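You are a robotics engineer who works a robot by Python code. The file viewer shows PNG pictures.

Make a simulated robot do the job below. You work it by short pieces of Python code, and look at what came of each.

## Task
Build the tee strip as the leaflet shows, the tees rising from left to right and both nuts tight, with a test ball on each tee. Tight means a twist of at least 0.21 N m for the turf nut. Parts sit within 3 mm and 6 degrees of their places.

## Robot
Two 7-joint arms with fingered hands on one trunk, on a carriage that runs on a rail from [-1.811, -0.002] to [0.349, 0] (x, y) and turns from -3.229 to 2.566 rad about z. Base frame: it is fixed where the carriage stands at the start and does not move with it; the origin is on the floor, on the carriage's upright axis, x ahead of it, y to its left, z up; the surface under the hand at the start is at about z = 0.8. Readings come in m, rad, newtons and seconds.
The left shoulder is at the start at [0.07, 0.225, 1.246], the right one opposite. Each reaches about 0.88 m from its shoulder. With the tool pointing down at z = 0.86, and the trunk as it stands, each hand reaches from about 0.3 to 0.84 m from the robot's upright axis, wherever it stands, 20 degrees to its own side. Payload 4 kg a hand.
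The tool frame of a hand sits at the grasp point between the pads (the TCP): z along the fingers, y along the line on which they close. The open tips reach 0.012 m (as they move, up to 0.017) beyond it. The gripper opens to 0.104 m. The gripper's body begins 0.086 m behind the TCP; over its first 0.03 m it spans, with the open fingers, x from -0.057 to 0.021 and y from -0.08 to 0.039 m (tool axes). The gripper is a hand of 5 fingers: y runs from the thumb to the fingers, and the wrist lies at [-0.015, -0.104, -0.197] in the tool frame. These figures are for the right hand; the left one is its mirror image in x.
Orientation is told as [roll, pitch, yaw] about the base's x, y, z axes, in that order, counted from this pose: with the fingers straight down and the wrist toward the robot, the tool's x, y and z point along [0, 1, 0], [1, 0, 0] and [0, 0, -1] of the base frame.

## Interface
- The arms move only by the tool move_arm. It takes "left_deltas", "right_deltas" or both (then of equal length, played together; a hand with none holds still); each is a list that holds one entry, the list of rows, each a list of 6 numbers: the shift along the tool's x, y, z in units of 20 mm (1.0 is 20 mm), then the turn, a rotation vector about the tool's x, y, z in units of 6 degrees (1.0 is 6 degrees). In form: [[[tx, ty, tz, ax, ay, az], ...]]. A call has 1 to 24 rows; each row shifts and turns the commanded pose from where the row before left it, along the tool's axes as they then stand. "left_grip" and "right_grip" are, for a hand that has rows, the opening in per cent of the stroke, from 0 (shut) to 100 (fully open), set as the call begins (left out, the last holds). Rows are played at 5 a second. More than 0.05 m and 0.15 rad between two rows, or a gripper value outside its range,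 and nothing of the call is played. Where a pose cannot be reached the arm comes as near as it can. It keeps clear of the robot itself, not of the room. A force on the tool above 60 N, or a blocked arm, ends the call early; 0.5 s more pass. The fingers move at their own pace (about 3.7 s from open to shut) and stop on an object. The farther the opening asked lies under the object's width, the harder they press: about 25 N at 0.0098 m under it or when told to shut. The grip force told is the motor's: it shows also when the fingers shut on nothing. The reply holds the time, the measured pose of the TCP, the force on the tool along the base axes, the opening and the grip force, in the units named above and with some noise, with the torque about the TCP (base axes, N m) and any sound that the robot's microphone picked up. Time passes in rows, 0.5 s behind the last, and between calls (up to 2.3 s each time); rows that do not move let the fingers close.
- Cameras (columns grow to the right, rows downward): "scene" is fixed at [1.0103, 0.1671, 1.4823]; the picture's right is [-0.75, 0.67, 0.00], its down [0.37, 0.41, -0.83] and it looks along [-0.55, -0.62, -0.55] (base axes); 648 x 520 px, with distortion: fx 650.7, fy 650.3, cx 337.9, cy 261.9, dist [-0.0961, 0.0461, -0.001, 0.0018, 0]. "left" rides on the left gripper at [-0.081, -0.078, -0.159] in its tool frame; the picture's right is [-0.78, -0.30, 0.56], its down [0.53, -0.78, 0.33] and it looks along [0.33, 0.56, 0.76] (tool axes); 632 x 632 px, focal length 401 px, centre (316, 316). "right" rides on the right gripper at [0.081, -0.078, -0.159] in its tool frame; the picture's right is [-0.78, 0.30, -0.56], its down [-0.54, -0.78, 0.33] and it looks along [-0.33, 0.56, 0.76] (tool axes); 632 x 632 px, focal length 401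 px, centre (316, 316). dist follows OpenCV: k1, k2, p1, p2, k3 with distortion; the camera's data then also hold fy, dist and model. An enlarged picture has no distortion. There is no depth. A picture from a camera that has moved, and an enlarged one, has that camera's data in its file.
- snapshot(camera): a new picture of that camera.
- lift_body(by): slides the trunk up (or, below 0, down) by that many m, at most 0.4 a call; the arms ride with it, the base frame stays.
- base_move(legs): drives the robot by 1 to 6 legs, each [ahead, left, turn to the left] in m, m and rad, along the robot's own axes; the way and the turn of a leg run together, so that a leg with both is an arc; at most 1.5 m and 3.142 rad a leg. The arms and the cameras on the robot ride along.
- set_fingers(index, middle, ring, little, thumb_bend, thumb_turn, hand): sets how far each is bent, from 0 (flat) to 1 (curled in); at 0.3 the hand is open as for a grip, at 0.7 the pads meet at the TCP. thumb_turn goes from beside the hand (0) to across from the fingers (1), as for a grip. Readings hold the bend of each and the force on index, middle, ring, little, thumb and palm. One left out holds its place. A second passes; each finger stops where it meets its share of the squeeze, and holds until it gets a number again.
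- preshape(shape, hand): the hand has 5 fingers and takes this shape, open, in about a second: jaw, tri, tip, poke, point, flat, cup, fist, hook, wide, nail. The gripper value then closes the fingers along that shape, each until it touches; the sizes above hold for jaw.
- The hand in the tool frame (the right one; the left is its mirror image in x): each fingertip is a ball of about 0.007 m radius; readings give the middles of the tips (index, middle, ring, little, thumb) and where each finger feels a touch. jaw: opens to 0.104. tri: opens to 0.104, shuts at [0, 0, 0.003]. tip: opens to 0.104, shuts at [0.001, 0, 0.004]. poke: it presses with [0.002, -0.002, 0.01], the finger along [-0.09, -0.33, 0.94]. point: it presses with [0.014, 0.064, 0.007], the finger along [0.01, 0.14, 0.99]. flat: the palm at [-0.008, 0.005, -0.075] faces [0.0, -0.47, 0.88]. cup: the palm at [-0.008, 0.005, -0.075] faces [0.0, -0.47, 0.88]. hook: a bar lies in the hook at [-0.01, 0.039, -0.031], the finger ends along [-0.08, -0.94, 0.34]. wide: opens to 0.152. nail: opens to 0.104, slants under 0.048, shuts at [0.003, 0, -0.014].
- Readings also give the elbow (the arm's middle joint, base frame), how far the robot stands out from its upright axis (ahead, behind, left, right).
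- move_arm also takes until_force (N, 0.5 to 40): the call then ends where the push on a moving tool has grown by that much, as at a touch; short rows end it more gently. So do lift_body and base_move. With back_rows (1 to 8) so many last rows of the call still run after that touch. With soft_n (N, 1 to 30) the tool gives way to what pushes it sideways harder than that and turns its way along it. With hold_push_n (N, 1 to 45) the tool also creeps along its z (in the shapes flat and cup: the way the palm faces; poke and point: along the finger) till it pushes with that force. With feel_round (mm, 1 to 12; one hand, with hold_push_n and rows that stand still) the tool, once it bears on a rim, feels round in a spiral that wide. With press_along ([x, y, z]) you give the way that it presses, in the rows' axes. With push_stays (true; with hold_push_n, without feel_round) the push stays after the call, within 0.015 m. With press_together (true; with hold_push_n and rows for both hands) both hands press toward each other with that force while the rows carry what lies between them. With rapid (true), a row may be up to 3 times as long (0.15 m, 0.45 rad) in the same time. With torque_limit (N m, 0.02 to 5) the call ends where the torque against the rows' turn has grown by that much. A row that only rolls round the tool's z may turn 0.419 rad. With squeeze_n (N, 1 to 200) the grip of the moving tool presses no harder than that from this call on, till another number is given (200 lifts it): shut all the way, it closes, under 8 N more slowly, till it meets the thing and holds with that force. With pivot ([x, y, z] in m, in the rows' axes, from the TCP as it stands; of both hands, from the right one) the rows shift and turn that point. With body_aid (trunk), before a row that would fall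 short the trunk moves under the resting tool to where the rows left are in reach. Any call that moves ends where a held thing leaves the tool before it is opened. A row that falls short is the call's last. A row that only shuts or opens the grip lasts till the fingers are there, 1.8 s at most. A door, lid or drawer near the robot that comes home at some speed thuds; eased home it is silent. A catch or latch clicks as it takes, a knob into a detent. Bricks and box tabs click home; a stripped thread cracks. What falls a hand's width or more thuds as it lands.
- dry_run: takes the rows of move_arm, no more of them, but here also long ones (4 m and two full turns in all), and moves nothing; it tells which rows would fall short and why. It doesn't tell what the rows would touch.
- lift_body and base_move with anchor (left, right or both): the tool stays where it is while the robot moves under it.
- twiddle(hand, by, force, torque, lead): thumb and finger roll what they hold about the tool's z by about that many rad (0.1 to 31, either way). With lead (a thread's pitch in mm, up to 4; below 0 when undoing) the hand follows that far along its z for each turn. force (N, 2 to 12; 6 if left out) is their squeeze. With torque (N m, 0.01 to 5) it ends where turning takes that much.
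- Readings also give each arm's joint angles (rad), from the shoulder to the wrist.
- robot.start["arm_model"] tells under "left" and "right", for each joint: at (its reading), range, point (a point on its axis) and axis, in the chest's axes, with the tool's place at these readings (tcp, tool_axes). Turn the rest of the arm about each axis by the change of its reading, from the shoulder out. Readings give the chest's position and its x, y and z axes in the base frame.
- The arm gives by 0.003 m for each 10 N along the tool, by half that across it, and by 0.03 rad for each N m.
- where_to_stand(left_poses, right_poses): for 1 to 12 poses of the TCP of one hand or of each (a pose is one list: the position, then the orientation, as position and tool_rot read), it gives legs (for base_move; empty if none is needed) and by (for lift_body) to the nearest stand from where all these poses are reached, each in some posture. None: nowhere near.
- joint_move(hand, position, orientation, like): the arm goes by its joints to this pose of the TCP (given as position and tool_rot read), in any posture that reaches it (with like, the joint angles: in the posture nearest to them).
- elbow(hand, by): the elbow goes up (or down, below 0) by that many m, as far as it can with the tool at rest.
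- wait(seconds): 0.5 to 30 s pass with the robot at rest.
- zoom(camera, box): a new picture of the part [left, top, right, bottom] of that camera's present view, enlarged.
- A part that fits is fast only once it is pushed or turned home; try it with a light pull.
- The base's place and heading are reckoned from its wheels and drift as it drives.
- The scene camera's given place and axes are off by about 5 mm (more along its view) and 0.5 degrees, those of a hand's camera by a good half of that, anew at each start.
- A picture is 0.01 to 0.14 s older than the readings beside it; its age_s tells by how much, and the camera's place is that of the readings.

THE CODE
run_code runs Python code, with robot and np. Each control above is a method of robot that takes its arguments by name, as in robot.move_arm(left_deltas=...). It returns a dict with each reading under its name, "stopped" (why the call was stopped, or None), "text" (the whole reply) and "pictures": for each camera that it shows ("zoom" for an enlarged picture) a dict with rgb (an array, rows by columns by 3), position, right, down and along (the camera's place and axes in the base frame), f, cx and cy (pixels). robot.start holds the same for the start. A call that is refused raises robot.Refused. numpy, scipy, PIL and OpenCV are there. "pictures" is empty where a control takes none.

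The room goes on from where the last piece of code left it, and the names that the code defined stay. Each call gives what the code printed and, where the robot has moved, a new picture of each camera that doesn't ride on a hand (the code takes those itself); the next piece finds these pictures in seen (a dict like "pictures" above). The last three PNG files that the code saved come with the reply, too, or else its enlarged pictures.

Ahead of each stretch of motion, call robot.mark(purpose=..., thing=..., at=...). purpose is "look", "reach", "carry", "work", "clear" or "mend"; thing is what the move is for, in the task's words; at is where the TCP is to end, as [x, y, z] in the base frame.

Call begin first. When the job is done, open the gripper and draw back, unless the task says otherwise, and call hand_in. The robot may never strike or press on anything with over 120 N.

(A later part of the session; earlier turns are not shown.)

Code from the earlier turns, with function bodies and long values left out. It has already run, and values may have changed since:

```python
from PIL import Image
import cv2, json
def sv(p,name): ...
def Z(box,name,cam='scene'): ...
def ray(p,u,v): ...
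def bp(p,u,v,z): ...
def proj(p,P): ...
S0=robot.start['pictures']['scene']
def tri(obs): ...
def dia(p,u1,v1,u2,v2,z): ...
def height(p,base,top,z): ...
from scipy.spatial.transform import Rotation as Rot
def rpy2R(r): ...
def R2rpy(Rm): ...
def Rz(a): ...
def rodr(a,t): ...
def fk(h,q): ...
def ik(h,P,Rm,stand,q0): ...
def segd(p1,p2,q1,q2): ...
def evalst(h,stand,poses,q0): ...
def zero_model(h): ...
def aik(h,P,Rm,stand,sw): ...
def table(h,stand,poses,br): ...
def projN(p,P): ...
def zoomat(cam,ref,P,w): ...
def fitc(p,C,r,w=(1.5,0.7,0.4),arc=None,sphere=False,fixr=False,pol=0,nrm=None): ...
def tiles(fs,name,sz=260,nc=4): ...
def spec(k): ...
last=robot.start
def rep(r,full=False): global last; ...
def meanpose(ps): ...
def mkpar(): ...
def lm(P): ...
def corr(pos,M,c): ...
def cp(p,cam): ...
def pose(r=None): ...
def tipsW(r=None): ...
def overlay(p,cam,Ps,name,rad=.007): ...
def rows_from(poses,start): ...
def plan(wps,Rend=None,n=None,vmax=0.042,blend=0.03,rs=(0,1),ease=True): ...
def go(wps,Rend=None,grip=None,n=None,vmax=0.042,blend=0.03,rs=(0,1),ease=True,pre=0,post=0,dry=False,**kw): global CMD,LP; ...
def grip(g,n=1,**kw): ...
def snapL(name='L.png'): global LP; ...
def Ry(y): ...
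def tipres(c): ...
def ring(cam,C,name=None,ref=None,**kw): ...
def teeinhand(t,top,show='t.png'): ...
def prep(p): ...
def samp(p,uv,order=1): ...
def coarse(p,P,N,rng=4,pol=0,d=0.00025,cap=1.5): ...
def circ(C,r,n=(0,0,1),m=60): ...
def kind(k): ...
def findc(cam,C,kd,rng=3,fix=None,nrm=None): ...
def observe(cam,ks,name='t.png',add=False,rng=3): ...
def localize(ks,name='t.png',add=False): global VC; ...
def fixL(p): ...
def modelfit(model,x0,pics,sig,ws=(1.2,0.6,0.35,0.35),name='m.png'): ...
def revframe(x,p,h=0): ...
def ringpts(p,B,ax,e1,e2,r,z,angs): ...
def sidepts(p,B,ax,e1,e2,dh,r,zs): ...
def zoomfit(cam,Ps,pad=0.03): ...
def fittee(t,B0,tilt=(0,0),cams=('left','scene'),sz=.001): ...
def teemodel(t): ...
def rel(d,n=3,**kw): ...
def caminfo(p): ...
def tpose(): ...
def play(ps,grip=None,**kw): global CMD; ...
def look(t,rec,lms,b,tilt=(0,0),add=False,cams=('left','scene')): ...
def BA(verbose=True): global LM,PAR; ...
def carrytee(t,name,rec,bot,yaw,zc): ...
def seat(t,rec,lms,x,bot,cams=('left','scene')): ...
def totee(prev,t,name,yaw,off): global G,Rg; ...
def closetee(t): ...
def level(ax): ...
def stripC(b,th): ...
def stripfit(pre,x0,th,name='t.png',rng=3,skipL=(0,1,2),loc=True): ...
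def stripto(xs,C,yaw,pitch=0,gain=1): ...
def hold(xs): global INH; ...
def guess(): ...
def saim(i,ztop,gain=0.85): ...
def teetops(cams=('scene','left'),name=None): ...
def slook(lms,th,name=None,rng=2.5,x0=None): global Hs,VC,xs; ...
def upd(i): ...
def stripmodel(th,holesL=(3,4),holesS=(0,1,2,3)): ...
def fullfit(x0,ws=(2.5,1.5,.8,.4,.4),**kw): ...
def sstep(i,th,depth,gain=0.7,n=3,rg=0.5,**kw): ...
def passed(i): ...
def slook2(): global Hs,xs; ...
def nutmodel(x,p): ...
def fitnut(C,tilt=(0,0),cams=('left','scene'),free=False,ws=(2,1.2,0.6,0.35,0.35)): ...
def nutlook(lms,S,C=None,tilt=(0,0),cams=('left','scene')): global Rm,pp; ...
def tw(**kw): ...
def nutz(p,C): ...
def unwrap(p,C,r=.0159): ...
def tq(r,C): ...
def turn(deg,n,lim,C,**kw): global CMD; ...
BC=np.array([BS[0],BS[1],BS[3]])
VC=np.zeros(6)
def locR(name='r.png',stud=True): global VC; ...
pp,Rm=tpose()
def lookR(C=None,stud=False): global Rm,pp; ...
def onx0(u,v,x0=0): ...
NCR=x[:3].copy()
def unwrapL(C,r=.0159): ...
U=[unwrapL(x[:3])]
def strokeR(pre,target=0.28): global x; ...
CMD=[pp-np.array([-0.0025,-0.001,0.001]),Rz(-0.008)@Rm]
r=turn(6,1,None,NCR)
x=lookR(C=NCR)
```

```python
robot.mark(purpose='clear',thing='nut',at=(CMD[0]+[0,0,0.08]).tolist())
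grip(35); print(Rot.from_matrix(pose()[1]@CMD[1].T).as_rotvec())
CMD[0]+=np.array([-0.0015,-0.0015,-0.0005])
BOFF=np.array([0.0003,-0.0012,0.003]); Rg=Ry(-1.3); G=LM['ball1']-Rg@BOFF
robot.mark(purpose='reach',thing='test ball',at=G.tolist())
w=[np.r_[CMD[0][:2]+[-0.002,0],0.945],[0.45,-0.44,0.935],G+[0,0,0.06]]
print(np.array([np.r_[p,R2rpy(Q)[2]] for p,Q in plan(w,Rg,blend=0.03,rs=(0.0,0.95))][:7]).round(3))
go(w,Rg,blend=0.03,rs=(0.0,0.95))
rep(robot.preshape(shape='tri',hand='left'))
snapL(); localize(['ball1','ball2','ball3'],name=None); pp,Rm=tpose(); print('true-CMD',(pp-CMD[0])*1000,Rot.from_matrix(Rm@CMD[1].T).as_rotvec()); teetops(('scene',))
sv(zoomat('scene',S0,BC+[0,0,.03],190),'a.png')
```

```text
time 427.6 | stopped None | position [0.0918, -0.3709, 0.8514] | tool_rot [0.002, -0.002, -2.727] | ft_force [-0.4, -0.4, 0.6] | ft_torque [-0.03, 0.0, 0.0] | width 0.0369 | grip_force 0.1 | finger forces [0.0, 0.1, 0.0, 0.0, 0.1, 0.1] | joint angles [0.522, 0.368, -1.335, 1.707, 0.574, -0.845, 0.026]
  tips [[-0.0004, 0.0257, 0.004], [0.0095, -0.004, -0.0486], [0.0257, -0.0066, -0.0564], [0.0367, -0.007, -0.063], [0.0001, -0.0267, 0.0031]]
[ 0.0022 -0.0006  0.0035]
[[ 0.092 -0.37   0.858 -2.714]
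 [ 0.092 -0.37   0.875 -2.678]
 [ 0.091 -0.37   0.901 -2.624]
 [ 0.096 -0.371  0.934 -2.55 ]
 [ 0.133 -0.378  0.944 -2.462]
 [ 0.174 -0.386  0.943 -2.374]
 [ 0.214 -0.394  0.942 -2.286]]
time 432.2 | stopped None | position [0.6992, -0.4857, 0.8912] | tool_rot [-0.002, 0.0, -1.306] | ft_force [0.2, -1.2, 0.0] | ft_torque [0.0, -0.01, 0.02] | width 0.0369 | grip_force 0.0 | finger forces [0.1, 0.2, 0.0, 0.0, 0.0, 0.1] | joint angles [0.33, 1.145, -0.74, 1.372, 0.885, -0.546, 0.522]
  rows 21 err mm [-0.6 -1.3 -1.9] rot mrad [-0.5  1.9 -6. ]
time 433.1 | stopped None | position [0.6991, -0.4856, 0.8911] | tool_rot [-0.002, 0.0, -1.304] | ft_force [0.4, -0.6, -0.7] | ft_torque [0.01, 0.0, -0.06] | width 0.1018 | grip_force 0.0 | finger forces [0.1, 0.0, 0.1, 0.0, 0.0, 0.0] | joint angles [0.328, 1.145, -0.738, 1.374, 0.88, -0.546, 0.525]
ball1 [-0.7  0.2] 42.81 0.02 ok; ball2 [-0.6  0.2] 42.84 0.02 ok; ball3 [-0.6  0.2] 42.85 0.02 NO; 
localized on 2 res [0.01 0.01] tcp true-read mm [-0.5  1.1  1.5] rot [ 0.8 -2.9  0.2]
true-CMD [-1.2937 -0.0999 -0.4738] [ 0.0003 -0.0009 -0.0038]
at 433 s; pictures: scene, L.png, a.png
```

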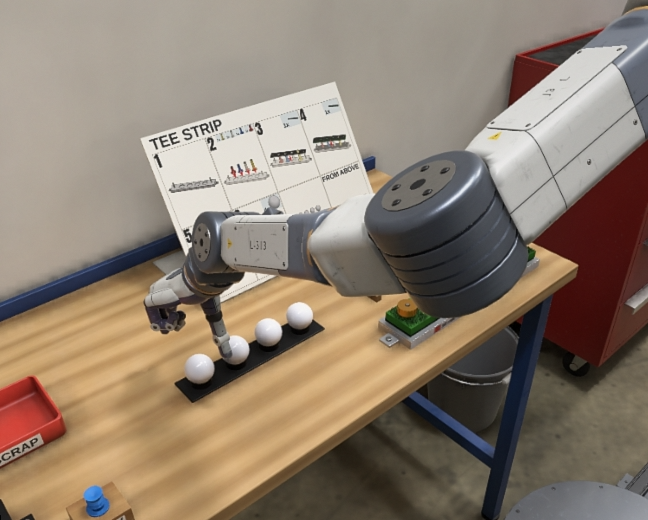

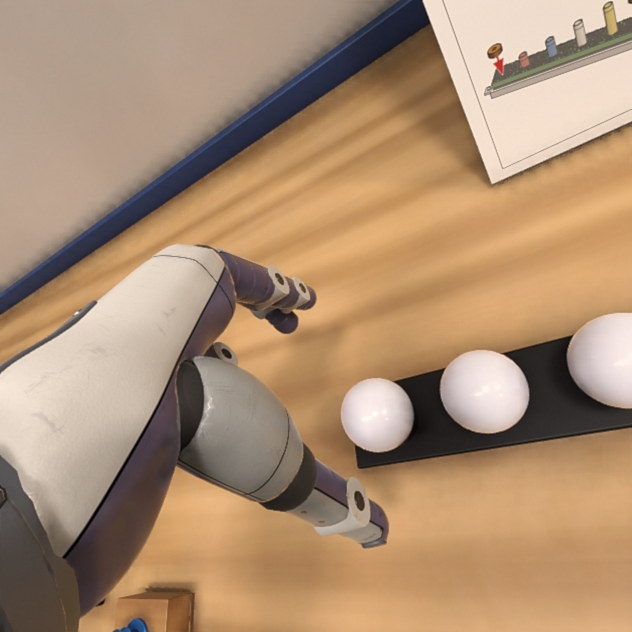

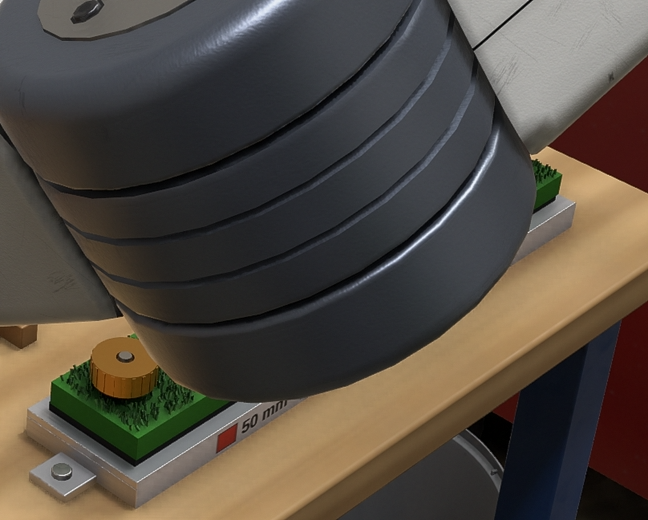

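```python
def fitball(C,cams=('left','scene')):
    obs=[];A={}
    for c in cams:
        f=findc(c,C,'ball',4,fix=fixL if c=='left' else None)
        if f is not None:
            A[c+('' if f['ok'] else ' NO')]=f
            if f['ok']: obs.append(f)
    tiles(A,'t.png',220,2)
    if len(obs)==2: P,e=tri([(f['p'],*f['uv']) for f in obs])
    else:
        f=obs[0] if obs else list(A.values())[0]; o=f['p']['position']; P=o+(f['C']-o)/f['r']*.02135*np.sqrt(1+(f['r']/np.linalg.norm(f['C']-o))**2); e=list(A)
    pp,Rm=tpose(); print('ball',P,e,'in tool',Rm.T@(P-pp)); return P
def gripball(k,lms):
    global pp,Rm
    snapL(None); localize([k]+lms,name=None); pp,Rm=tpose(); print('true-CMD',((pp-CMD[0])*1000).round(1)); P=fitball(LM[k]); e=Rm.T@(P-pp)-BOFF
    assert np.linalg.norm(e)<0.005
    r=play([(CMD[0]+Rm@e*0.8,None)]*7,grip=30,squeeze_n=8)
    assert r['left_finger forces'][4]>2
    snapL(None); localize(lms,name=None) if lms else None; pp,Rm=tpose(); P=fitball(P); return Rm.T@(P-pp)
go([G-np.array([-0.0013,-0.0002,0.0])],grip=53,n=8)
bin_=gripball('ball1',['ball2','ball3']); print(last.get('left_touch'))
sv(zoomat('scene',S0,G+[0,0,.01],110),'a.png')
```

```text
time 435.1 | stopped None | position [0.7007, -0.4847, 0.8333] | tool_rot [-0.002, 0.002, -1.306] | ft_force [0.0, 0.1, 0.6] | ft_torque [0.0, -0.02, -0.02] | width 0.0546 | grip_force 0.0 | finger forces [0.0, 0.0, 0.0, 0.1, 0.0, 0.1] | joint angles [0.339, 1.021, -0.775, 1.189, 0.887, -0.447, 0.433]
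  rows 8 err mm [-0.4 -0.5  0.2] rot mrad [ 1.4  2.5 -6. ]
ball1 [-0.1 -0.5] 43.13 0.03 ok; ball2 [-0.4 -0.6] 43.2 0.02 ok; 
localized on 2 res [0.02 0.03] tcp true-read mm [-0.6 -0.2  1.2] rot [-1.1 -2.9  1.9]
true-CMD [-1.1 -0.7  1.4]
ball [ 0.6998 -0.4831  0.8301] [0.0, 0.0] in tool [ 0.0002 -0.0018  0.0044]
time 436.9 | stopped None | position [0.7004, -0.4838, 0.8331] | tool_rot [-0.002, 0.0, -1.304] | ft_force [-0.8, -0.1, -0.8] | ft_torque [0.02, -0.01, -0.01] | width 0.037 | grip_force 8.3 | finger forces [4.1, 3.3, 0.0, 0.0, 7.4, 0.0] | joint angles [0.337, 1.019, -0.775, 1.185, 0.885, -0.443, 0.433]
  rows 7 err mm [-0.6 -0.1  1.1] rot mrad [-0.5  1.9 -4. ]
ball2 [-0.5  0.8] 43.18 0.02 ok; 
localized on 1 res [0.01] tcp true-read mm [0.3 0.2 0.9] rot [-2.  -0.4 -0.2]
ball [ 0.7001 -0.4833  0.8305] [0.0, 0.0] in tool [-0.0005 -0.0005  0.0034]
[[-0.0071, 0.0202, 0.0041], [0.0065, 0.0192, 0.0034], None, None, [0.0002, -0.0212, 0.0034]]
at 437 s; pictures: scene, t.png, a.png
```

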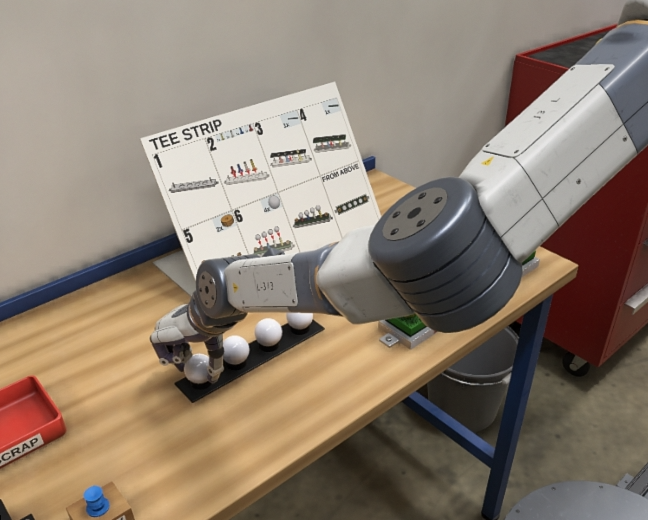

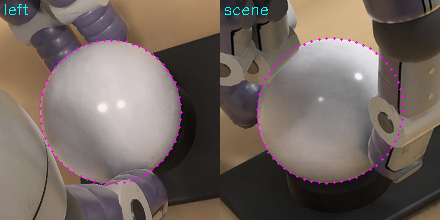

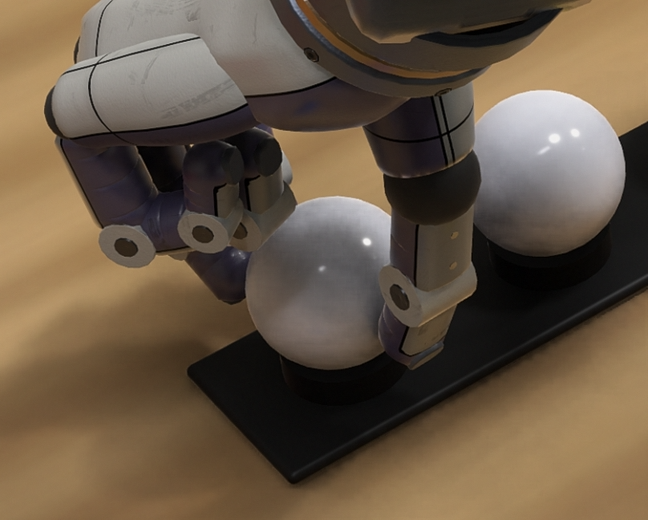

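```python
DB=0.0202
def carryball(t,bin_,yaw,off,zc):
    Rp=Ry(yaw); H=LM[t+'top']+[0,0,DB+0.004]-Rp@bin_-np.array(off)
    robot.mark(purpose='carry',thing='test ball',at=(H-[0,0,0.004]).tolist())
    go([np.r_[CMD[0][:2],0.905],np.r_[H[:2],zc],H],Rp,blend=0.04)
def hoverlook(t,lms,cams=('left','scene')):
    global pp,Rm
    snapL(); localize(lms,name=None); pp,Rm=tpose(); print('true-CMD',((pp-CMD[0])*1000).round(1)); P=fitball(pp+Rm@bin_,cams); e=LM[t+'top']+[0,0,DB]-P; print('to seat mm',(e*1000).round(2))
    p=zoomfit('scene',[LM[t+'top']],0.05); im=p['rgb'].copy(); B,ax,e1,e2,dh=revframe(np.r_[LM[t+'top'],0,0],p)
    for c in projN(p,sidepts(p,B,ax,e1,e2,dh,.009,np.linspace(-.025,-.003,8))[0]): cv2.circle(im,(int(round(c[0])),int(round(c[1]))),1,(255,0,255),-1)
    Image.fromarray(im).save('a.png'); return e
carryball('yel',bin_,-1.62,[-0.0013,0.0003,0.002],0.955)
e=hoverlook('yel',['studRtop','redtop','bluetop'])
```

```text
time 441.2 | stopped None | position [0.1484, -0.369, 0.924] | tool_rot [0.002, -0.003, -1.62] | ft_force [0.0, -0.2, -0.3] | ft_torque [0.02, 0.02, 0.0] | width 0.0369 | grip_force 8.5 | finger forces [4.1, 3.4, 0.1, 0.1, 7.3, 0.1] | joint angles [0.264, 0.297, -1.161, 2.035, -0.204, -1.545, 1.054]
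  rows 19 err mm [ 0.   0.6 -0.7] rot mrad [-3.1 -1.9  0. ]
studRtop [-0.2 -1.6] 6.12 0.01 ok; redtop [ 0.1 -2.1] 13.82 0.02 ok; bluetop [ 0.1 -1.8] 13.85 0.02 ok; 
localized on 3 res [0.01 0.05 0.05] tcp true-read mm [0.3 1.  1.1] rot [ 4.4 -1.6  1.2]
true-CMD [0.3 1.6 0.4]
ball [ 0.1481 -0.3673  0.9217] [0.1, 0.1] in tool [-0.0006 -0.0006  0.0034]
to seat mm [-1.54 -1.42 -2.43]
at 441 s; pictures: scene, L.png, t.png, a.png
```

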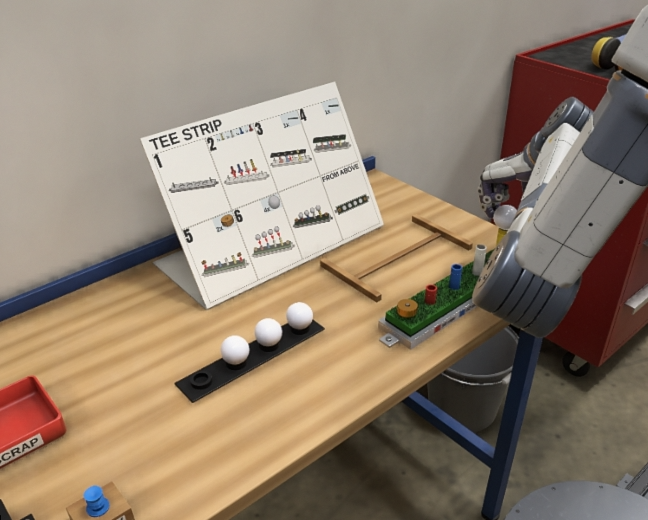

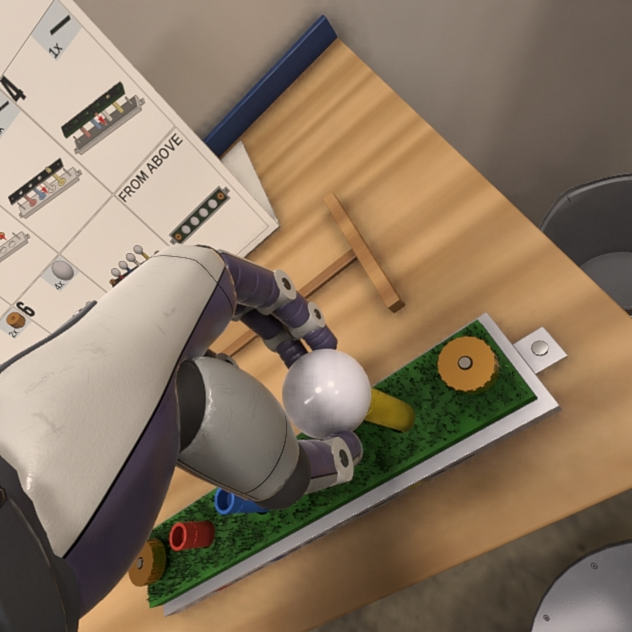

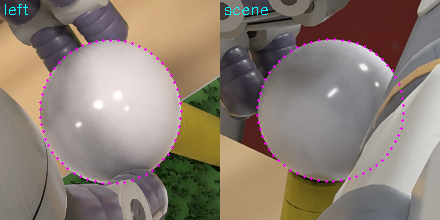

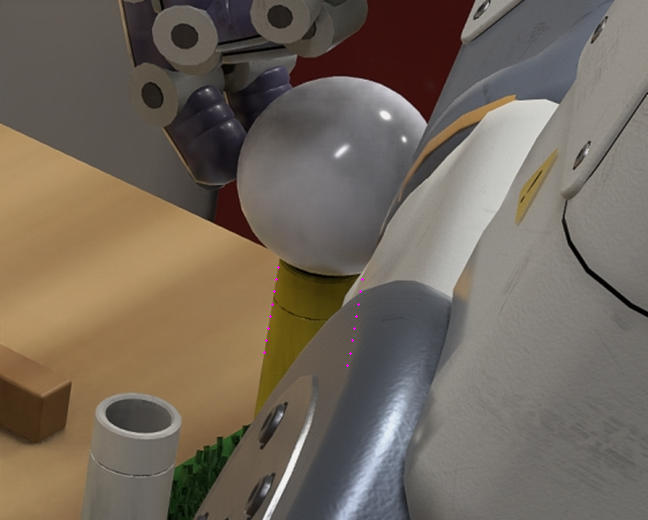

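```python
teetops(('scene',))
def setball(t,e,lms,cams=('left','scene')):
    for it in range(2):
        c=CMD[0].copy(); d=e*[0.8,0.8,1]
        play([(c+d*[1,1,.45],None),(c+d*[1,1,.8],None),(c+d,None)] if it==0 else [(c+d,None)])
        e=hoverlook(t,lms,cams)
        if np.linalg.norm(e[:2])<0.0016 and e[2]>-0.001: break
    else: raise RuntimeError('not seated')
    robot.mark(purpose='clear',thing='test ball',at=(CMD[0]+[0,0,0.045]).tolist())
    grip(56); snapL(); localize(lms,name=None); P=fitball(LM[t+'top']+[0,0,DB],cams); print('rests at',((P-LM[t+'top'])*1000).round(2))
setball('yel',e,['studRtop','redtop','bluetop'])
```

```text
red scene [1.01 0.95]; blue scene [0.58 0.33]; 
time 442.2 | stopped None | position [0.1477, -0.369, 0.9232] | tool_rot [0.0, -0.003, -1.62] | ft_force [0.0, -0.1, -1.1] | ft_torque [0.0, -0.02, 0.01] | width 0.0369 | grip_force 8.3 | finger forces [4.1, 3.4, 0.0, 0.0, 7.4, 0.0] | joint angles [0.264, 0.293, -1.161, 2.026, -0.204, -1.538, 1.054]
  rows 3 err mm [0.5 1.7 0.9] rot mrad [-3.   0.1  0. ]
studRtop [ 0.5 -1. ] 6.13 0.01 ok; redtop [ 1.3 -1.1] 13.85 0.02 ok; bluetop [ 1.2 -1. ] 13.9 0.01 ok; 
localized on 3 res [0.02 0.06 0.07] tcp true-read mm [-0.3 -0.5  0.5] rot [ 2.2 -1.7  1. ]
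true-CMD [0.2 1.3 1.5]
ball [ 0.1468 -0.3689  0.9203] [0.0, 0.0] in tool [-0.0006 -0.0005  0.0035]
to seat mm [-0.28  0.15 -1.01]
time 442.6 | stopped None | position [0.1481, -0.3711, 0.9212] | tool_rot [0.0, -0.003, -1.62] | ft_force [0.1, -0.1, 1.0] | ft_torque [-0.03, 0.02, -0.01] | width 0.0369 | grip_force 8.2 | finger forces [4.1, 3.4, 0.1, 0.0, 7.5, 0.0] | joint angles [0.264, 0.293, -1.161, 2.025, -0.204, -1.534, 1.056]
  rows 1 err mm [ 1.2 -0.5 -0.1] rot mrad [-3.   0.1  0. ]
studRtop [-0.5  1.2] 6.07 0.01 ok; redtop [-2.4  1.3] 13.69 0.02 ok; bluetop [-1.9  1.4] 13.74 0.01 ok; 
localized on 3 res [0.01 0.05 0.06] tcp true-read mm [-0.9  1.5  1.4] rot [ 1.2 -3.   1.3]
true-CMD [0.2 1.  1.4]
ball [ 0.1466 -0.369   0.9194] [0.0, 0.0] in tool [-0.0006 -0.0006  0.0032]
to seat mm [-0.06  0.24 -0.15]
time 444.2 | stopped None | position [0.1482, -0.371, 0.921] | tool_rot [0.0, -0.003, -1.62] | ft_force [0.1, 0.1, 0.3] | ft_torque [0.0, -0.01, 0.02] | width 0.0579 | grip_force 0.0 | finger forces [0.0, 0.0, 0.1, 0.0, 0.1, 0.1] | joint angles [0.264, 0.293, -1.161, 2.025, -0.204, -1.536, 1.056]
  tips [[-0.0096, 0.036, 0.0045], [0.0093, 0.0352, 0.0044], [0.0255, -0.0063, -0.0567], [0.0362, -0.0083, -0.0634], [-0.0002, -0.0372, 0.0029]]
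studRtop [-0.5  1.2] 6.07 0.01 ok; redtop [-2.3  1.2] 13.69 0.02 ok; bluetop [-1.8  1.4] 13.73 0.01 ok; 
localized on 3 res [0.01 0.05 0.07] tcp true-read mm [-0.9  1.5  1.3] rot [ 1.8 -3.4  1.5]
ball [ 0.1466 -0.3687  0.9195] [0.0, 0.0] in tool [-0.0008 -0.0008  0.0029]
rests at [ 0.01  0.1  20.41]
at 444 s; pictures: scene, a.png, L.png, t.png
```

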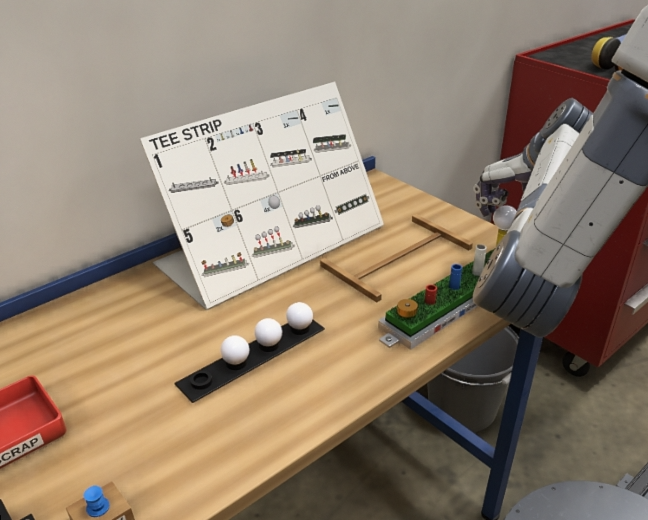

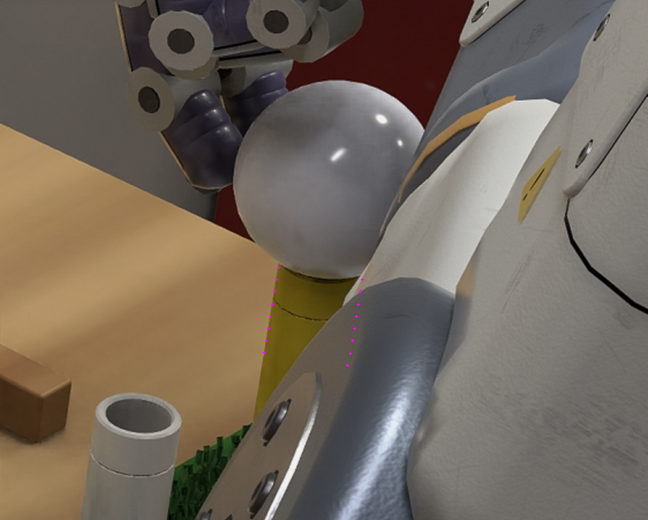

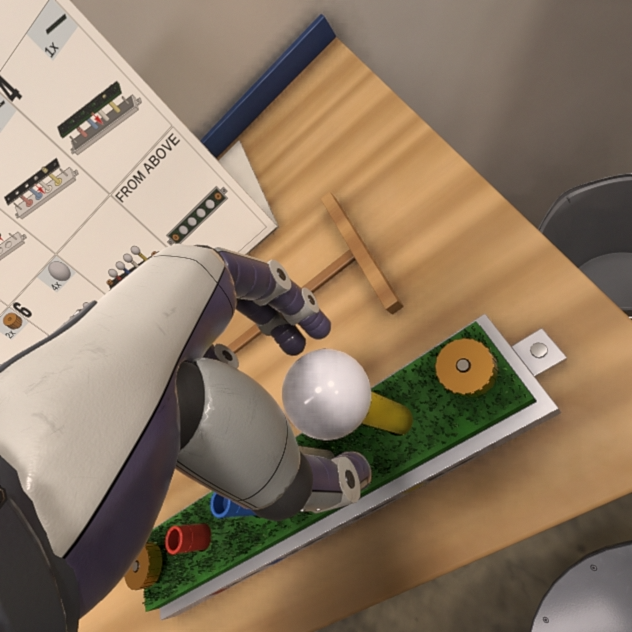

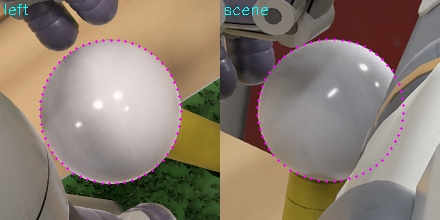

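```python
f=findc('scene',LM['whitetop'],'top',2); print('white',(f['C']-LM['whitetop'])*1000,f['res'])
DB=0.0203; BOFF=np.array([0.0,-0.0008,0.0032])
def toball(k,yaw,off):
    global Rg,G
    Rg=Ry(yaw); G=LM[k]-Rg@BOFF
    robot.mark(purpose='reach',thing='test ball',at=G.tolist())
    go([CMD[0]+[0,0,0.058],np.r_[G[:2],0.915],G-np.array(off)],Rg,blend=0.028,rs=(0.1,0.85))
LM['ball5']=LM['yeltop']+[0,0.0001,0.0204]
toball('ball2',-1.35,[-0.001,-0.0005,0.0005])
bin_=gripball('ball2',['ball3','ball4'])
assert np.linalg.norm(bin_-BOFF)<0.003
carryball('white',bin_,-1.58,[0.0,0.001,0.001],0.945)
e=hoverlook('white',['studRtop','redtop','ball5','studLtop'])
```

```text
white [0.2082 0.0355 0.    ] 0.0403778050216165
time 448.5 | stopped None | position [0.6376, -0.4842, 0.8343] | tool_rot [0.0, 0.0, -1.351] | ft_force [0.0, -0.9, 0.8] | ft_torque [-0.04, 0.0, 0.03] | width 0.0579 | grip_force 0.0 | finger forces [0.0, 0.1, 0.0, 0.0, 0.0, 0.0] | joint angles [0.264, 0.986, -0.717, 1.36, 0.642, -0.538, 0.628]
  rows 19 err mm [-1.4 -0.7  1.5] rot mrad [-0.  0. -1.]
ball2 [-0.2 -0.1] 42.75 0.03 ok; ball3 [ 0.1 -0.2] 42.82 0.02 ok; 
localized on 2 res [0.03 0.03] tcp true-read mm [ 0.2  0.2 -1.4] rot [ 1.7 -0.8  1.7]
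true-CMD [-1.2 -0.6  0.1]
ball [ 0.6378 -0.4832  0.8301] [0.0, 0.0] in tool [ 0.0002 -0.0008  0.0028]
time 450.6 | stopped None | position [0.6374, -0.4846, 0.8342] | tool_rot [0.0, -0.001, -1.351] | ft_force [0.1, 0.3, -0.4] | ft_torque [0.0, 0.06, 0.03] | width 0.0375 | grip_force 8.2 | finger forces [3.5, 3.5, 0.0, 0.0, 6.9, 0.0] | joint angles [0.265, 0.984, -0.717, 1.358, 0.642, -0.538, 0.628]
  rows 7 err mm [-1.8 -1.2  1.1] rot mrad [-1.  -0.2 -1. ]
ball3 [ 0.  -0.1] 42.8 0.02 ok; 
localized on 1 res [0.] tcp true-read mm [ 0.4 -0.1 -2.1] rot [ 2.4 -0.2  2.3]
ball [ 0.6377 -0.4841  0.8305] [0.1, 0.1] in tool [ 0.0001 -0.0005  0.0016]
time 454.5 | stopped None | position [0.208, -0.3695, 0.9141] | tool_rot [-0.006, 0.002, -1.581] | ft_force [0.4, -0.9, -0.6] | ft_torque [-0.03, -0.01, 0.01] | width 0.0375 | grip_force 7.4 | finger forces [3.5, 3.4, 0.1, 0.1, 6.8, 0.0] | joint angles [0.175, 0.438, -1.044, 2.103, -0.173, -1.452, 1.03]
  rows 17 err mm [-0.9 -0.   3.1] rot mrad [ 2.1  6.  -1. ]
studRtop [ 0.4 -0.8] 6.08 0.01 ok; redtop [-0.7 -0.6] 13.81 0.02 ok; ball5 [ 0.3 -0.6] 42.91 0.02 ok; studLtop [-0.1 -0.3] 6.06 0.02 ok; 
localized on 4 res [0.03 0.36 0.08 0.25] tcp true-read mm [ 0.8  1.  -0.4] rot [ 0.5 -2.   0.4]
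true-CMD [-0.1  1.   2.7]
ball [ 0.2093 -0.3684  0.9111] [0.1, 0.1] in tool [ 0.0006 -0.      0.0026]
to seat mm [-0.34  0.5  -4.68]
at 455 s; pictures: scene, L.png, t.png, a.png
```

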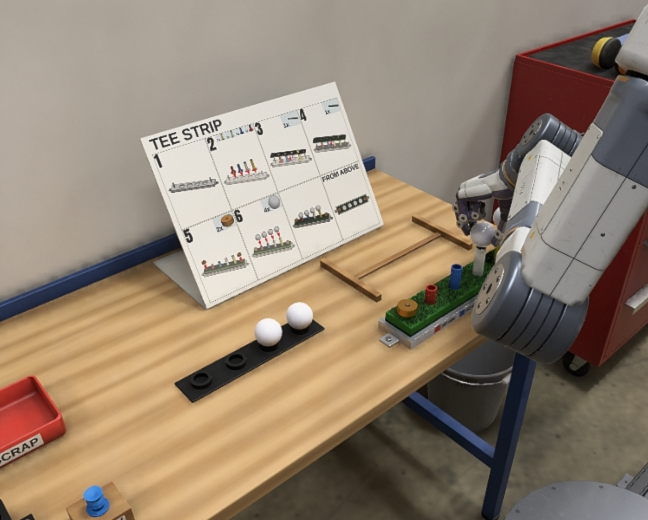

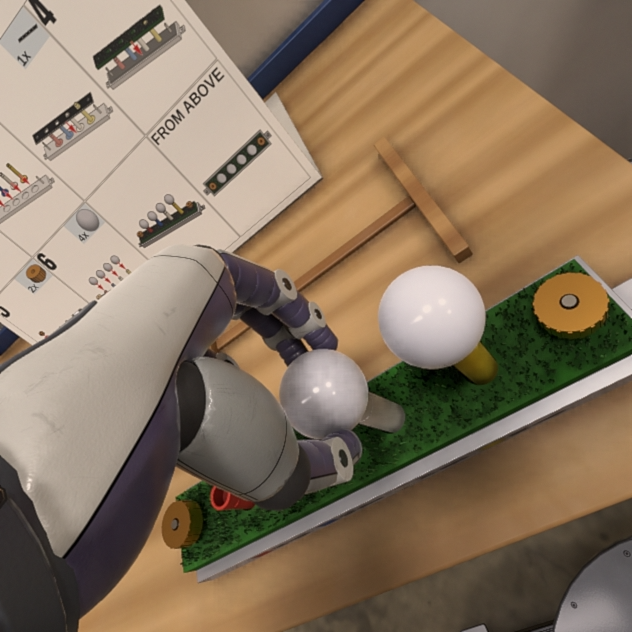

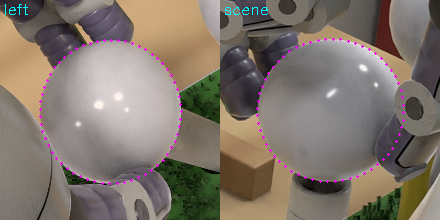

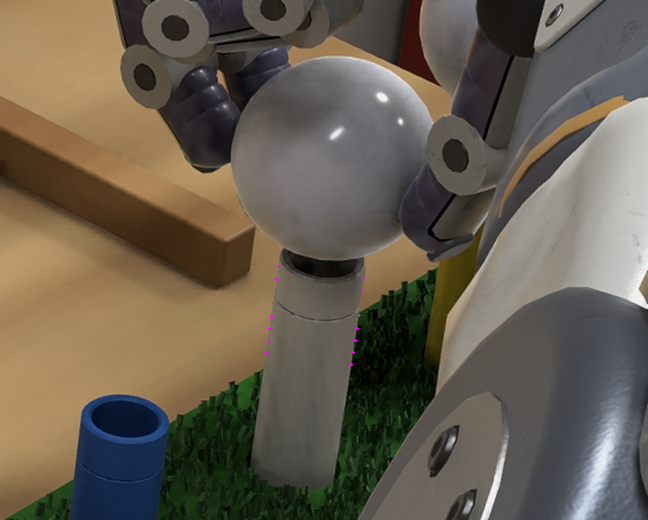

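```python
def setball(t,e,lms,cams=('left','scene')):
    for it in range(2):
        c=CMD[0].copy(); d=e*[0.8,0.8,1]-[0,0,0.0002]
        play([(c+d*[1,1,.45],None),(c+d*[1,1,.8],None),(c+d,None)] if it==0 else [(c+d,None)])
        e=hoverlook(t,lms,cams)
        if np.linalg.norm(e[:2])<0.0016 and e[2]>-0.0012: break
    else: raise RuntimeError('not seated')
    robot.mark(purpose='clear',thing='test ball',at=(CMD[0]+[0,0,0.045]).tolist())
    grip(56); snapL(); localize(lms,name=None); P=fitball(LM[t+'top']+[0,0,DB],cams); print('rests at',((P-LM[t+'top'])*1000).round(2))
    assert np.linalg.norm(P-LM[t+'top']-[0,0,DB])<0.002
    return P
LM['ball6']=setball('white',e,['studRtop','ball5','studLtop'])
toball('ball3',-1.35,[-0.001,-0.0005,0.0002])
bin_=gripball('ball3',['ball4'])
assert np.linalg.norm(bin_-BOFF)<0.003
carryball('blue',bin_,-1.55,[0.0,0.001,0.0016],0.932)
e=hoverlook('blue',['ball5','ball6','studLtop'])
```

```text
time 455.4 | stopped None | position [0.2076, -0.3701, 0.9086] | tool_rot [-0.006, 0.001, -1.581] | ft_force [-0.3, 0.1, 2.0] | ft_torque [0.01, 0.0, 0.03] | width 0.0375 | grip_force 8.0 | finger forces [3.5, 3.2, 0.0, 0.0, 7.2, 0.0] | joint angles [0.171, 0.44, -1.045, 2.089, -0.18, -1.435, 1.035]
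  rows 3 err mm [-1.1 -1.   2.5] rot mrad [ 1.1  6.  -1. ]
studRtop [ 1.  -0.6] 6.11 0.01 ok; ball5 [ 1.2 -0.6] 43.26 0.02 ok; studLtop [ 2.2 -0.3] 6.09 0.02 ok; 
localized on 3 res [0.02 0.02 0.  ] tcp true-read mm [ 1.   1.3 -0.1] rot [-0.2 -0.9  0.3]
true-CMD [-0.   0.3  2.4]
ball [ 0.209  -0.3685  0.9065] [0.0, 0.0] in tool [ 0.0004 -0.0003  0.0021]
to seat mm [-0.03  0.6  -0.08]
time 456.9 | stopped None | position [0.2092, -0.369, 0.9068] | tool_rot [-0.006, 0.001, -1.581] | ft_force [-0.1, -0.3, 0.3] | ft_torque [0.02, 0.03, 0.0] | width 0.0579 | grip_force 0.0 | finger forces [0.0, 0.0, 0.0, 0.0, 0.0, 0.1] | joint angles [0.169, 0.44, -1.045, 2.087, -0.18, -1.435, 1.035]
  tips [[-0.009, 0.036, 0.0035], [0.0084, 0.0356, 0.0039], [0.0257, -0.0075, -0.0558], [0.0368, -0.0081, -0.0621], [0.0, -0.0367, 0.0029]]
studRtop [0.6 0.5] 6.06 0.01 ok; ball5 [0.3 0.4] 42.83 0.02 ok; studLtop [0.1 0.1] 6.06 0.02 ok; 
localized on 3 res [0.03 0.02 0.  ] tcp true-read mm [-0.5  0.2  0.7] rot [ 2.4 -1.9  0.6]
ball [ 0.2089 -0.3683  0.9064] [0.0, 0.0] in tool [ 0.0001 -0.0005  0.0011]
rests at [-0.11 -0.32 20.31]
time 460.7 | stopped None | position [0.5753, -0.4862, 0.8326] | tool_rot [0.0, 0.002, -1.352] | ft_force [0.2, 0.0, -0.5] | ft_torque [-0.01, 0.0, 0.01] | width 0.0579 | grip_force 0.1 | finger forces [0.0, 0.0, 0.0, 0.0, 0.1, 0.1] | joint angles [0.201, 0.897, -0.644, 1.489, 0.442, -0.675, 0.756]
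  rows 17 err mm [-1.8 -2.7 -0.5] rot mrad [ 2.   0.4 -2. ]
ball3 [-0.   0.3] 42.99 0.03 ok; ball4 [-0.1  0.2] 43.04 0.02 ok; 
localized on 2 res [0.03 0.03] tcp true-read mm [1.2 0.5 0.1] rot [-0.9 -0.9  1.3]
true-CMD [-0.6 -2.2 -0.4]
ball [ 0.5758 -0.4832  0.8302] [0.0, 0.0] in tool [-0.0001 -0.0026  0.0026]
time 462.2 | stopped None | position [0.576, -0.4833, 0.8331] | tool_rot [0.0, 0.002, -1.35] | ft_force [0.1, -0.2, 0.9] | ft_torque [0.01, -0.04, 0.02] | width 0.0377 | grip_force 7.9 | finger forces [3.4, 3.9, 0.0, 0.0, 7.2, 0.0] | joint angles [0.194, 0.902, -0.641, 1.501, 0.435, -0.681, 0.764]
  rows 7 err mm [-0.7 -1.2 -0.5] rot mrad [ 2.   0.4 -0. ]
ball4 [-1.2  1. ] 42.74 0.02 ok; 
localized on 1 res [0.01] tcp true-read mm [-0.4 -0.3  0.1] rot [-3.6 -1.1  1. ]
ball [ 0.5761 -0.4827  0.8304] [0.1, 0.1] in tool [ 0.0007 -0.0008  0.0028]
time 465.7 | stopped None | position [0.2703, -0.3707, 0.8997] | tool_rot [0.002, 0.001, -1.548] | ft_force [0.6, 0.5, -0.4] | ft_torque [0.04, -0.02, 0.01] | width 0.0371 | grip_force 7.5 | finger forces [3.4, 3.7, 0.0, 0.1, 7.1, 0.1] | joint angles [0.093, 0.576, -0.929, 2.131, -0.129, -1.34, 1.018]
  rows 15 err mm [ 0.1 -0.2  1.1] rot mrad [ 1. -2.  2.]
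ball5 [0.1 0.6] 42.76 0.02 ok; ball6 [-0.3  0.7] 42.79 0.02 ok; studLtop [-1.4  2.3] 5.71 0.08 NO; 
localized on 2 res [0.03 0.03] tcp true-read mm [-0.4  0.8  0.5] rot [-0.7 -1.3  0.6]
true-CMD [-0.3  0.6  1.7]
ball [ 0.2707 -0.3691  0.8972] [0.0, 0.0] in tool [ 0.0009 -0.0008  0.003 ]
to seat mm [ 0.11  0.46 -3.8 ]
at 466 s; pictures: scene, L.png, t.png, a.png
```

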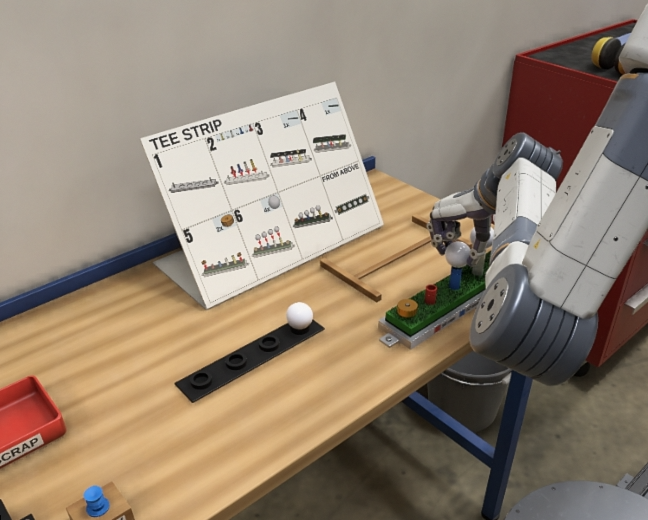

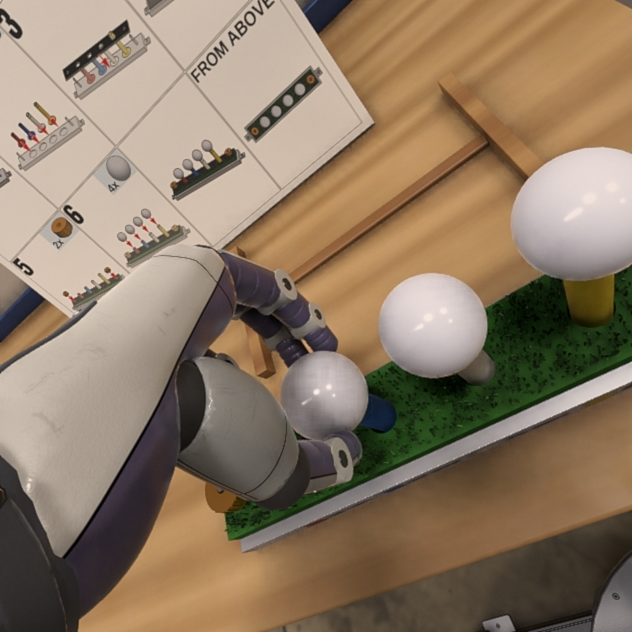

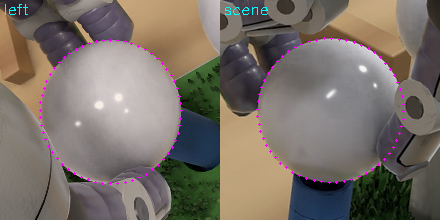

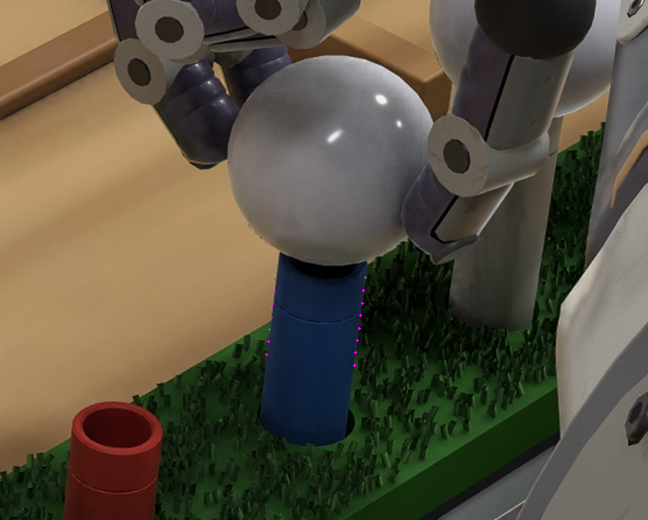

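```python
LM['ball7']=setball('blue',e+[0,0,0.0004],['ball5','ball6'])
toball('ball4',-1.38,[-0.0007,-0.001,0.0002])
def gripball(k,lms):
    global pp,Rm,VC
    snapL(None); localize([k]+lms,name=None); pp,Rm=tpose(); print('true-CMD',((pp-CMD[0])*1000).round(1)); P=fitball(LM[k]); e=Rm.T@(P-pp)-BOFF
    assert np.linalg.norm(e)<0.005
    r=play([(CMD[0]+Rm@e*0.8,None)]*7,grip=30,squeeze_n=8)
    assert r['left_finger forces'][4]>2
    snapL(None); VC=np.zeros(6); pp,Rm=tpose(); P=fitball(P); return Rm.T@(P-pp)
bin_=gripball('ball4',['studLtop'])
assert np.linalg.norm(bin_-BOFF)<0.004
bin_=np.array([0.0004,-0.0006,0.0029])
carryball('red',bin_,-1.52,[-0.0002,0.0005,0.0016],0.92)
e=hoverlook('red',['ball6','ball7'])
```

```text
time 466.5 | stopped None | position [0.2704, -0.3692, 0.8952] | tool_rot [0.002, 0.001, -1.548] | ft_force [0.5, 0.1, 0.0] | ft_torque [0.01, 0.0, 0.01] | width 0.0371 | grip_force 8.1 | finger forces [3.4, 3.8, 0.0, 0.0, 7.1, 0.0] | joint angles [0.087, 0.574, -0.93, 2.122, -0.134, -1.332, 1.021]
  rows 3 err mm [0.1 0.9 0.2] rot mrad [ 1. -2.  2.]
ball5 [-0.5 -0.5] 43.18 0.02 ok; ball6 [-0.3 -0.4] 43.21 0.02 ok; 
localized on 2 res [0.02 0.01] tcp true-read mm [-0.7 -0.   1.7] rot [-0.3 -1.9  1.1]
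true-CMD [-0.6  0.9  1.9]
ball [ 0.2707 -0.3686  0.8936] [0.1, 0.1] in tool [ 0.0011 -0.0006  0.0033]
to seat mm [ 0.14 -0.03 -0.19]
time 468.0 | stopped None | position [0.2703, -0.3693, 0.8955] | tool_rot [0.002, 0.0, -1.548] | ft_force [-0.1, 0.1, 0.5] | ft_torque [0.02, 0.02, -0.01] | width 0.0578 | grip_force 0.1 | finger forces [0.0, 0.1, 0.0, 0.0, 0.1, 0.0] | joint angles [0.089, 0.574, -0.93, 2.124, -0.134, -1.332, 1.021]
  tips [[-0.0096, 0.0357, 0.003], [0.0083, 0.0356, 0.0043], [0.0251, -0.0076, -0.0559], [0.0365, -0.0076, -0.0633], [0.0, -0.0377, 0.0036]]
ball5 [-0.4 -0.5] 43.18 0.02 ok; ball6 [-0.2 -0.5] 43.2 0.02 ok; 
localized on 2 res [0.02 0.01] tcp true-read mm [-0.8 -0.1  1.7] rot [ 0.2 -1.5  1.1]
ball [ 0.2706 -0.3687  0.8935] [0.0, 0.0] in tool [ 0.0011 -0.0006  0.0037]
rests at [-0.25 -0.06 20.41]
time 471.5 | stopped None | position [0.5145, -0.4822, 0.8335] | tool_rot [0.003, 0.003, -1.385] | ft_force [0.0, -0.3, -0.6] | ft_torque [0.0, -0.01, -0.01] | width 0.0578 | grip_force 0.1 | finger forces [0.1, 0.0, 0.1, 0.0, 0.0, 0.1] | joint angles [0.183, 0.824, -0.654, 1.595, 0.312, -0.787, 0.826]
  rows 15 err mm [-0.3  0.8  0.4] rot mrad [ 3.5 -2.4 -5. ]
ball4 [-0.7 -0.4] 42.67 0.02 ok; 
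localized on 1 res [0.01] tcp true-read mm [ 1.4 -0.4 -0.3] rot [ 1.1 -0.4  0. ]
true-CMD [1.1 0.4 0.1]
ball [ 0.5139 -0.4832  0.8301] [0.0, 0.0] in tool [-0.0021  0.0002  0.0031]
time 473.0 | stopped None | position [0.512, -0.4842, 0.8342] | tool_rot [0.003, 0.003, -1.385] | ft_force [0.0, 0.4, 0.7] | ft_torque [-0.03, 0.0, 0.03] | width 0.0361 | grip_force 8.7 | finger forces [3.8, 3.8, 0.1, 0.1, 7.8, 0.0] | joint angles [0.187, 0.819, -0.654, 1.593, 0.309, -0.791, 0.826]
  rows 7 err mm [-1.3 -0.   1. ] rot mrad [ 3.5 -2.4 -5. ]
ball [ 0.5132 -0.4838  0.8303] [0.2, 0.2] in tool [0.0001 0.0002 0.0043]
time 476.1 | stopped None | position [0.3332, -0.3686, 0.8872] | tool_rot [0.001, -0.002, -1.524] | ft_force [0.0, 0.4, 0.3] | ft_torque [0.0, -0.01, -0.02] | width 0.036 | grip_force 7.8 | finger forces [3.8, 3.8, 0.0, 0.1, 7.7, 0.0] | joint angles [0.002, 0.73, -0.808, 2.136, -0.061, -1.189, 1.025]
  rows 13 err mm [-0.2  0.4  0.5] rot mrad [-1.9 -1.1 -4. ]
ball6 [-1.8 -0.3] 43.18 0.03 ok; ball7 [-1.5 -0.2] 43.18 0.02 ok; 
localized on 2 res [0.02 0.01] tcp true-read mm [1.2 1.  0.4] rot [-1.3 -0.8  1.8]
true-CMD [1.  1.4 1. ]
ball [ 0.3345 -0.3676  0.8835] [0.1, 0.1] in tool [ 0.0001 -0.      0.0041]
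to seat mm [-0.91 -0.28 -2.17]
at 476 s; pictures: scene, L.png, t.png, a.png
```

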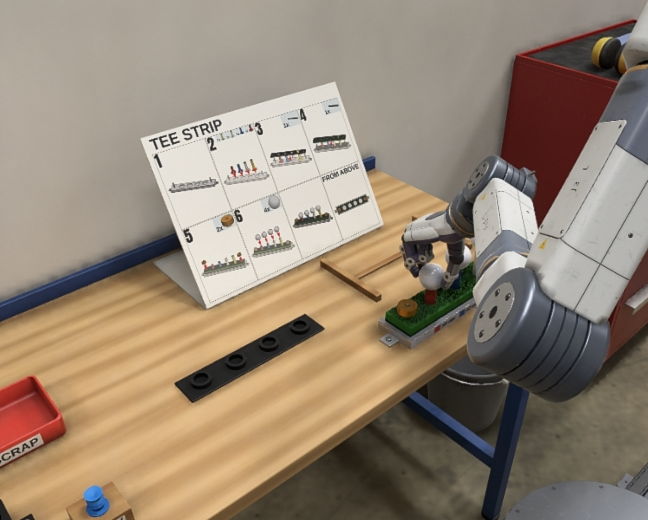

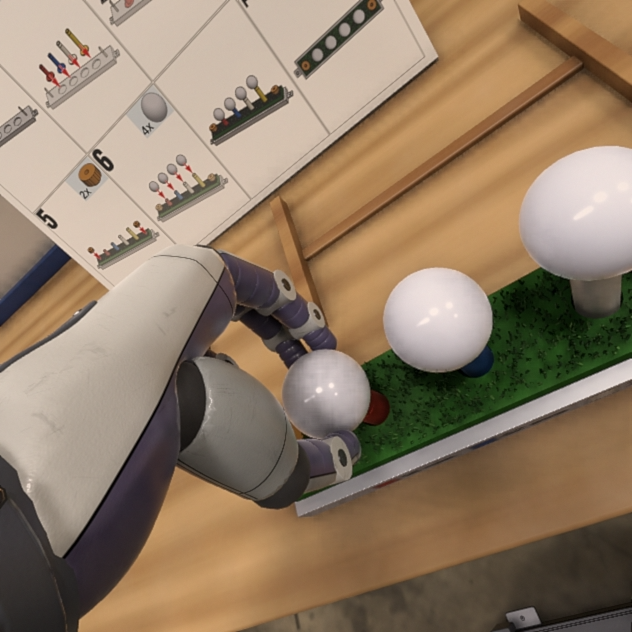

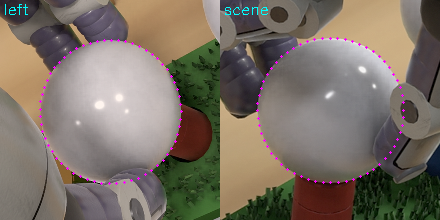

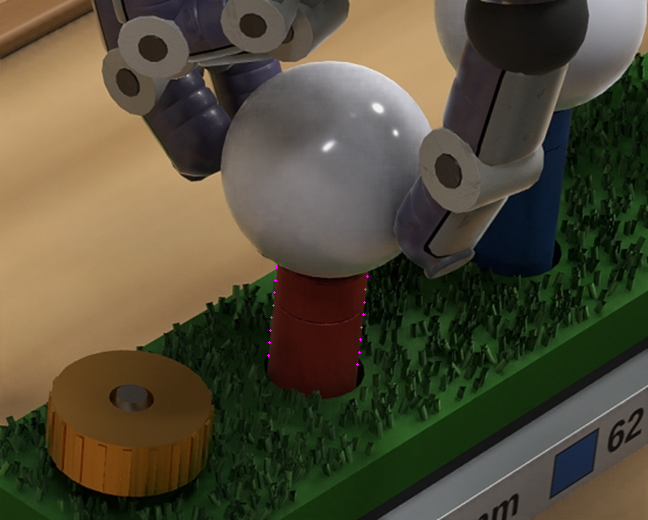

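```python
import inspect
print(e, CMD[0])
LM['ball8']=setball('red',e+[0,0,0.0003],['ball6','ball7'])
print(LM['ball8'], CMD[0])
```

```text
[-0.0009 -0.0003 -0.0022] [ 0.3334 -0.369   0.8867]
time 476.8 | stopped None | position [0.3315, -0.3701, 0.8861] | tool_rot [0.001, -0.002, -1.524] | ft_force [0.5, 0.2, -0.4] | ft_torque [0.0, 0.0, 0.01] | width 0.036 | grip_force 8.0 | finger forces [3.9, 3.9, 0.1, 0.1, 7.8, 0.0] | joint angles [0.005, 0.723, -0.81, 2.129, -0.063, -1.189, 1.023]
  rows 3 err mm [-1.2 -0.9  1.5] rot mrad [-1.9 -1.1 -4. ]
ball6 [-0.4  0.3] 42.95 0.02 ok; ball7 [-0.6  0.3] 42.93 0.03 ok; 
localized on 2 res [0.01 0.02] tcp true-read mm [1.  1.1 0.5] rot [1.  1.4 0.9]
true-CMD [-0.2  0.2  2. ]
ball [ 0.3324 -0.3688  0.8828] [0.0, 0.0] in tool [-0.0001 -0.0002  0.0038]
to seat mm [ 1.14  0.91 -1.4 ]
time 477.5 | stopped None | position [0.3322, -0.3689, 0.8845] | tool_rot [0.001, -0.002, -1.524] | ft_force [0.1, -0.3, -0.2] | ft_torque [0.01, 0.01, -0.01] | width 0.036 | grip_force 7.6 | finger forces [3.8, 3.8, 0.0, 0.0, 7.7, 0.0] | joint angles [0.002, 0.724, -0.81, 2.128, -0.065, -1.183, 1.025]
  rows 1 err mm [-1.4 -0.4  1.5] rot mrad [-1.9 -1.1 -4. ]
ball6 [-0.3  0.8] 42.98 0.02 ok; ball7 [-0.4  0.8] 42.98 0.02 ok; 
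localized on 2 res [0.   0.01] tcp true-read mm [1.  0.6 0.9] rot [-0.6  1.7  0.8]
true-CMD [-0.4  0.2  2.4]
ball [ 0.3331 -0.3681  0.8815] [0.0, 0.0] in tool [-0.0001 -0.0002  0.0039]
to seat mm [ 0.42  0.19 -0.13]
time 479.1 | stopped None | position [0.3321, -0.3689, 0.8844] | tool_rot [0.001, -0.002, -1.524] | ft_force [0.9, -0.7, 0.4] | ft_torque [-0.02, 0.03, -0.01] | width 0.0584 | grip_force 0.0 | finger forces [0.0, 0.0, 0.1, 0.0, 0.0, 0.1] | joint angles [0.002, 0.724, -0.81, 2.128, -0.065, -1.185, 1.025]
  tips [[-0.0086, 0.0355, 0.0035], [0.0082, 0.0365, 0.0041], [0.0253, -0.006, -0.057], [0.0374, -0.0079, -0.0612], [-0.0004, -0.0375, 0.0029]]
ball6 [-0.2  0.8] 42.97 0.03 ok; ball7 [-0.3  0.8] 42.97 0.02 ok; 
localized on 2 res [0.   0.01] tcp true-read mm [1.  0.6 0.9] rot [-0.5  1.5  0.9]
ball [ 0.3331 -0.3679  0.8814] [0.0, 0.0] in tool [-0.     -0.0004  0.0039]
rests at [-0.49 -0.04 20.34]
[ 0.3331 -0.3679  0.8814] [ 0.3336 -0.3685  0.883 ]
at 479 s; pictures: scene, a.png, L.png, t.png
```

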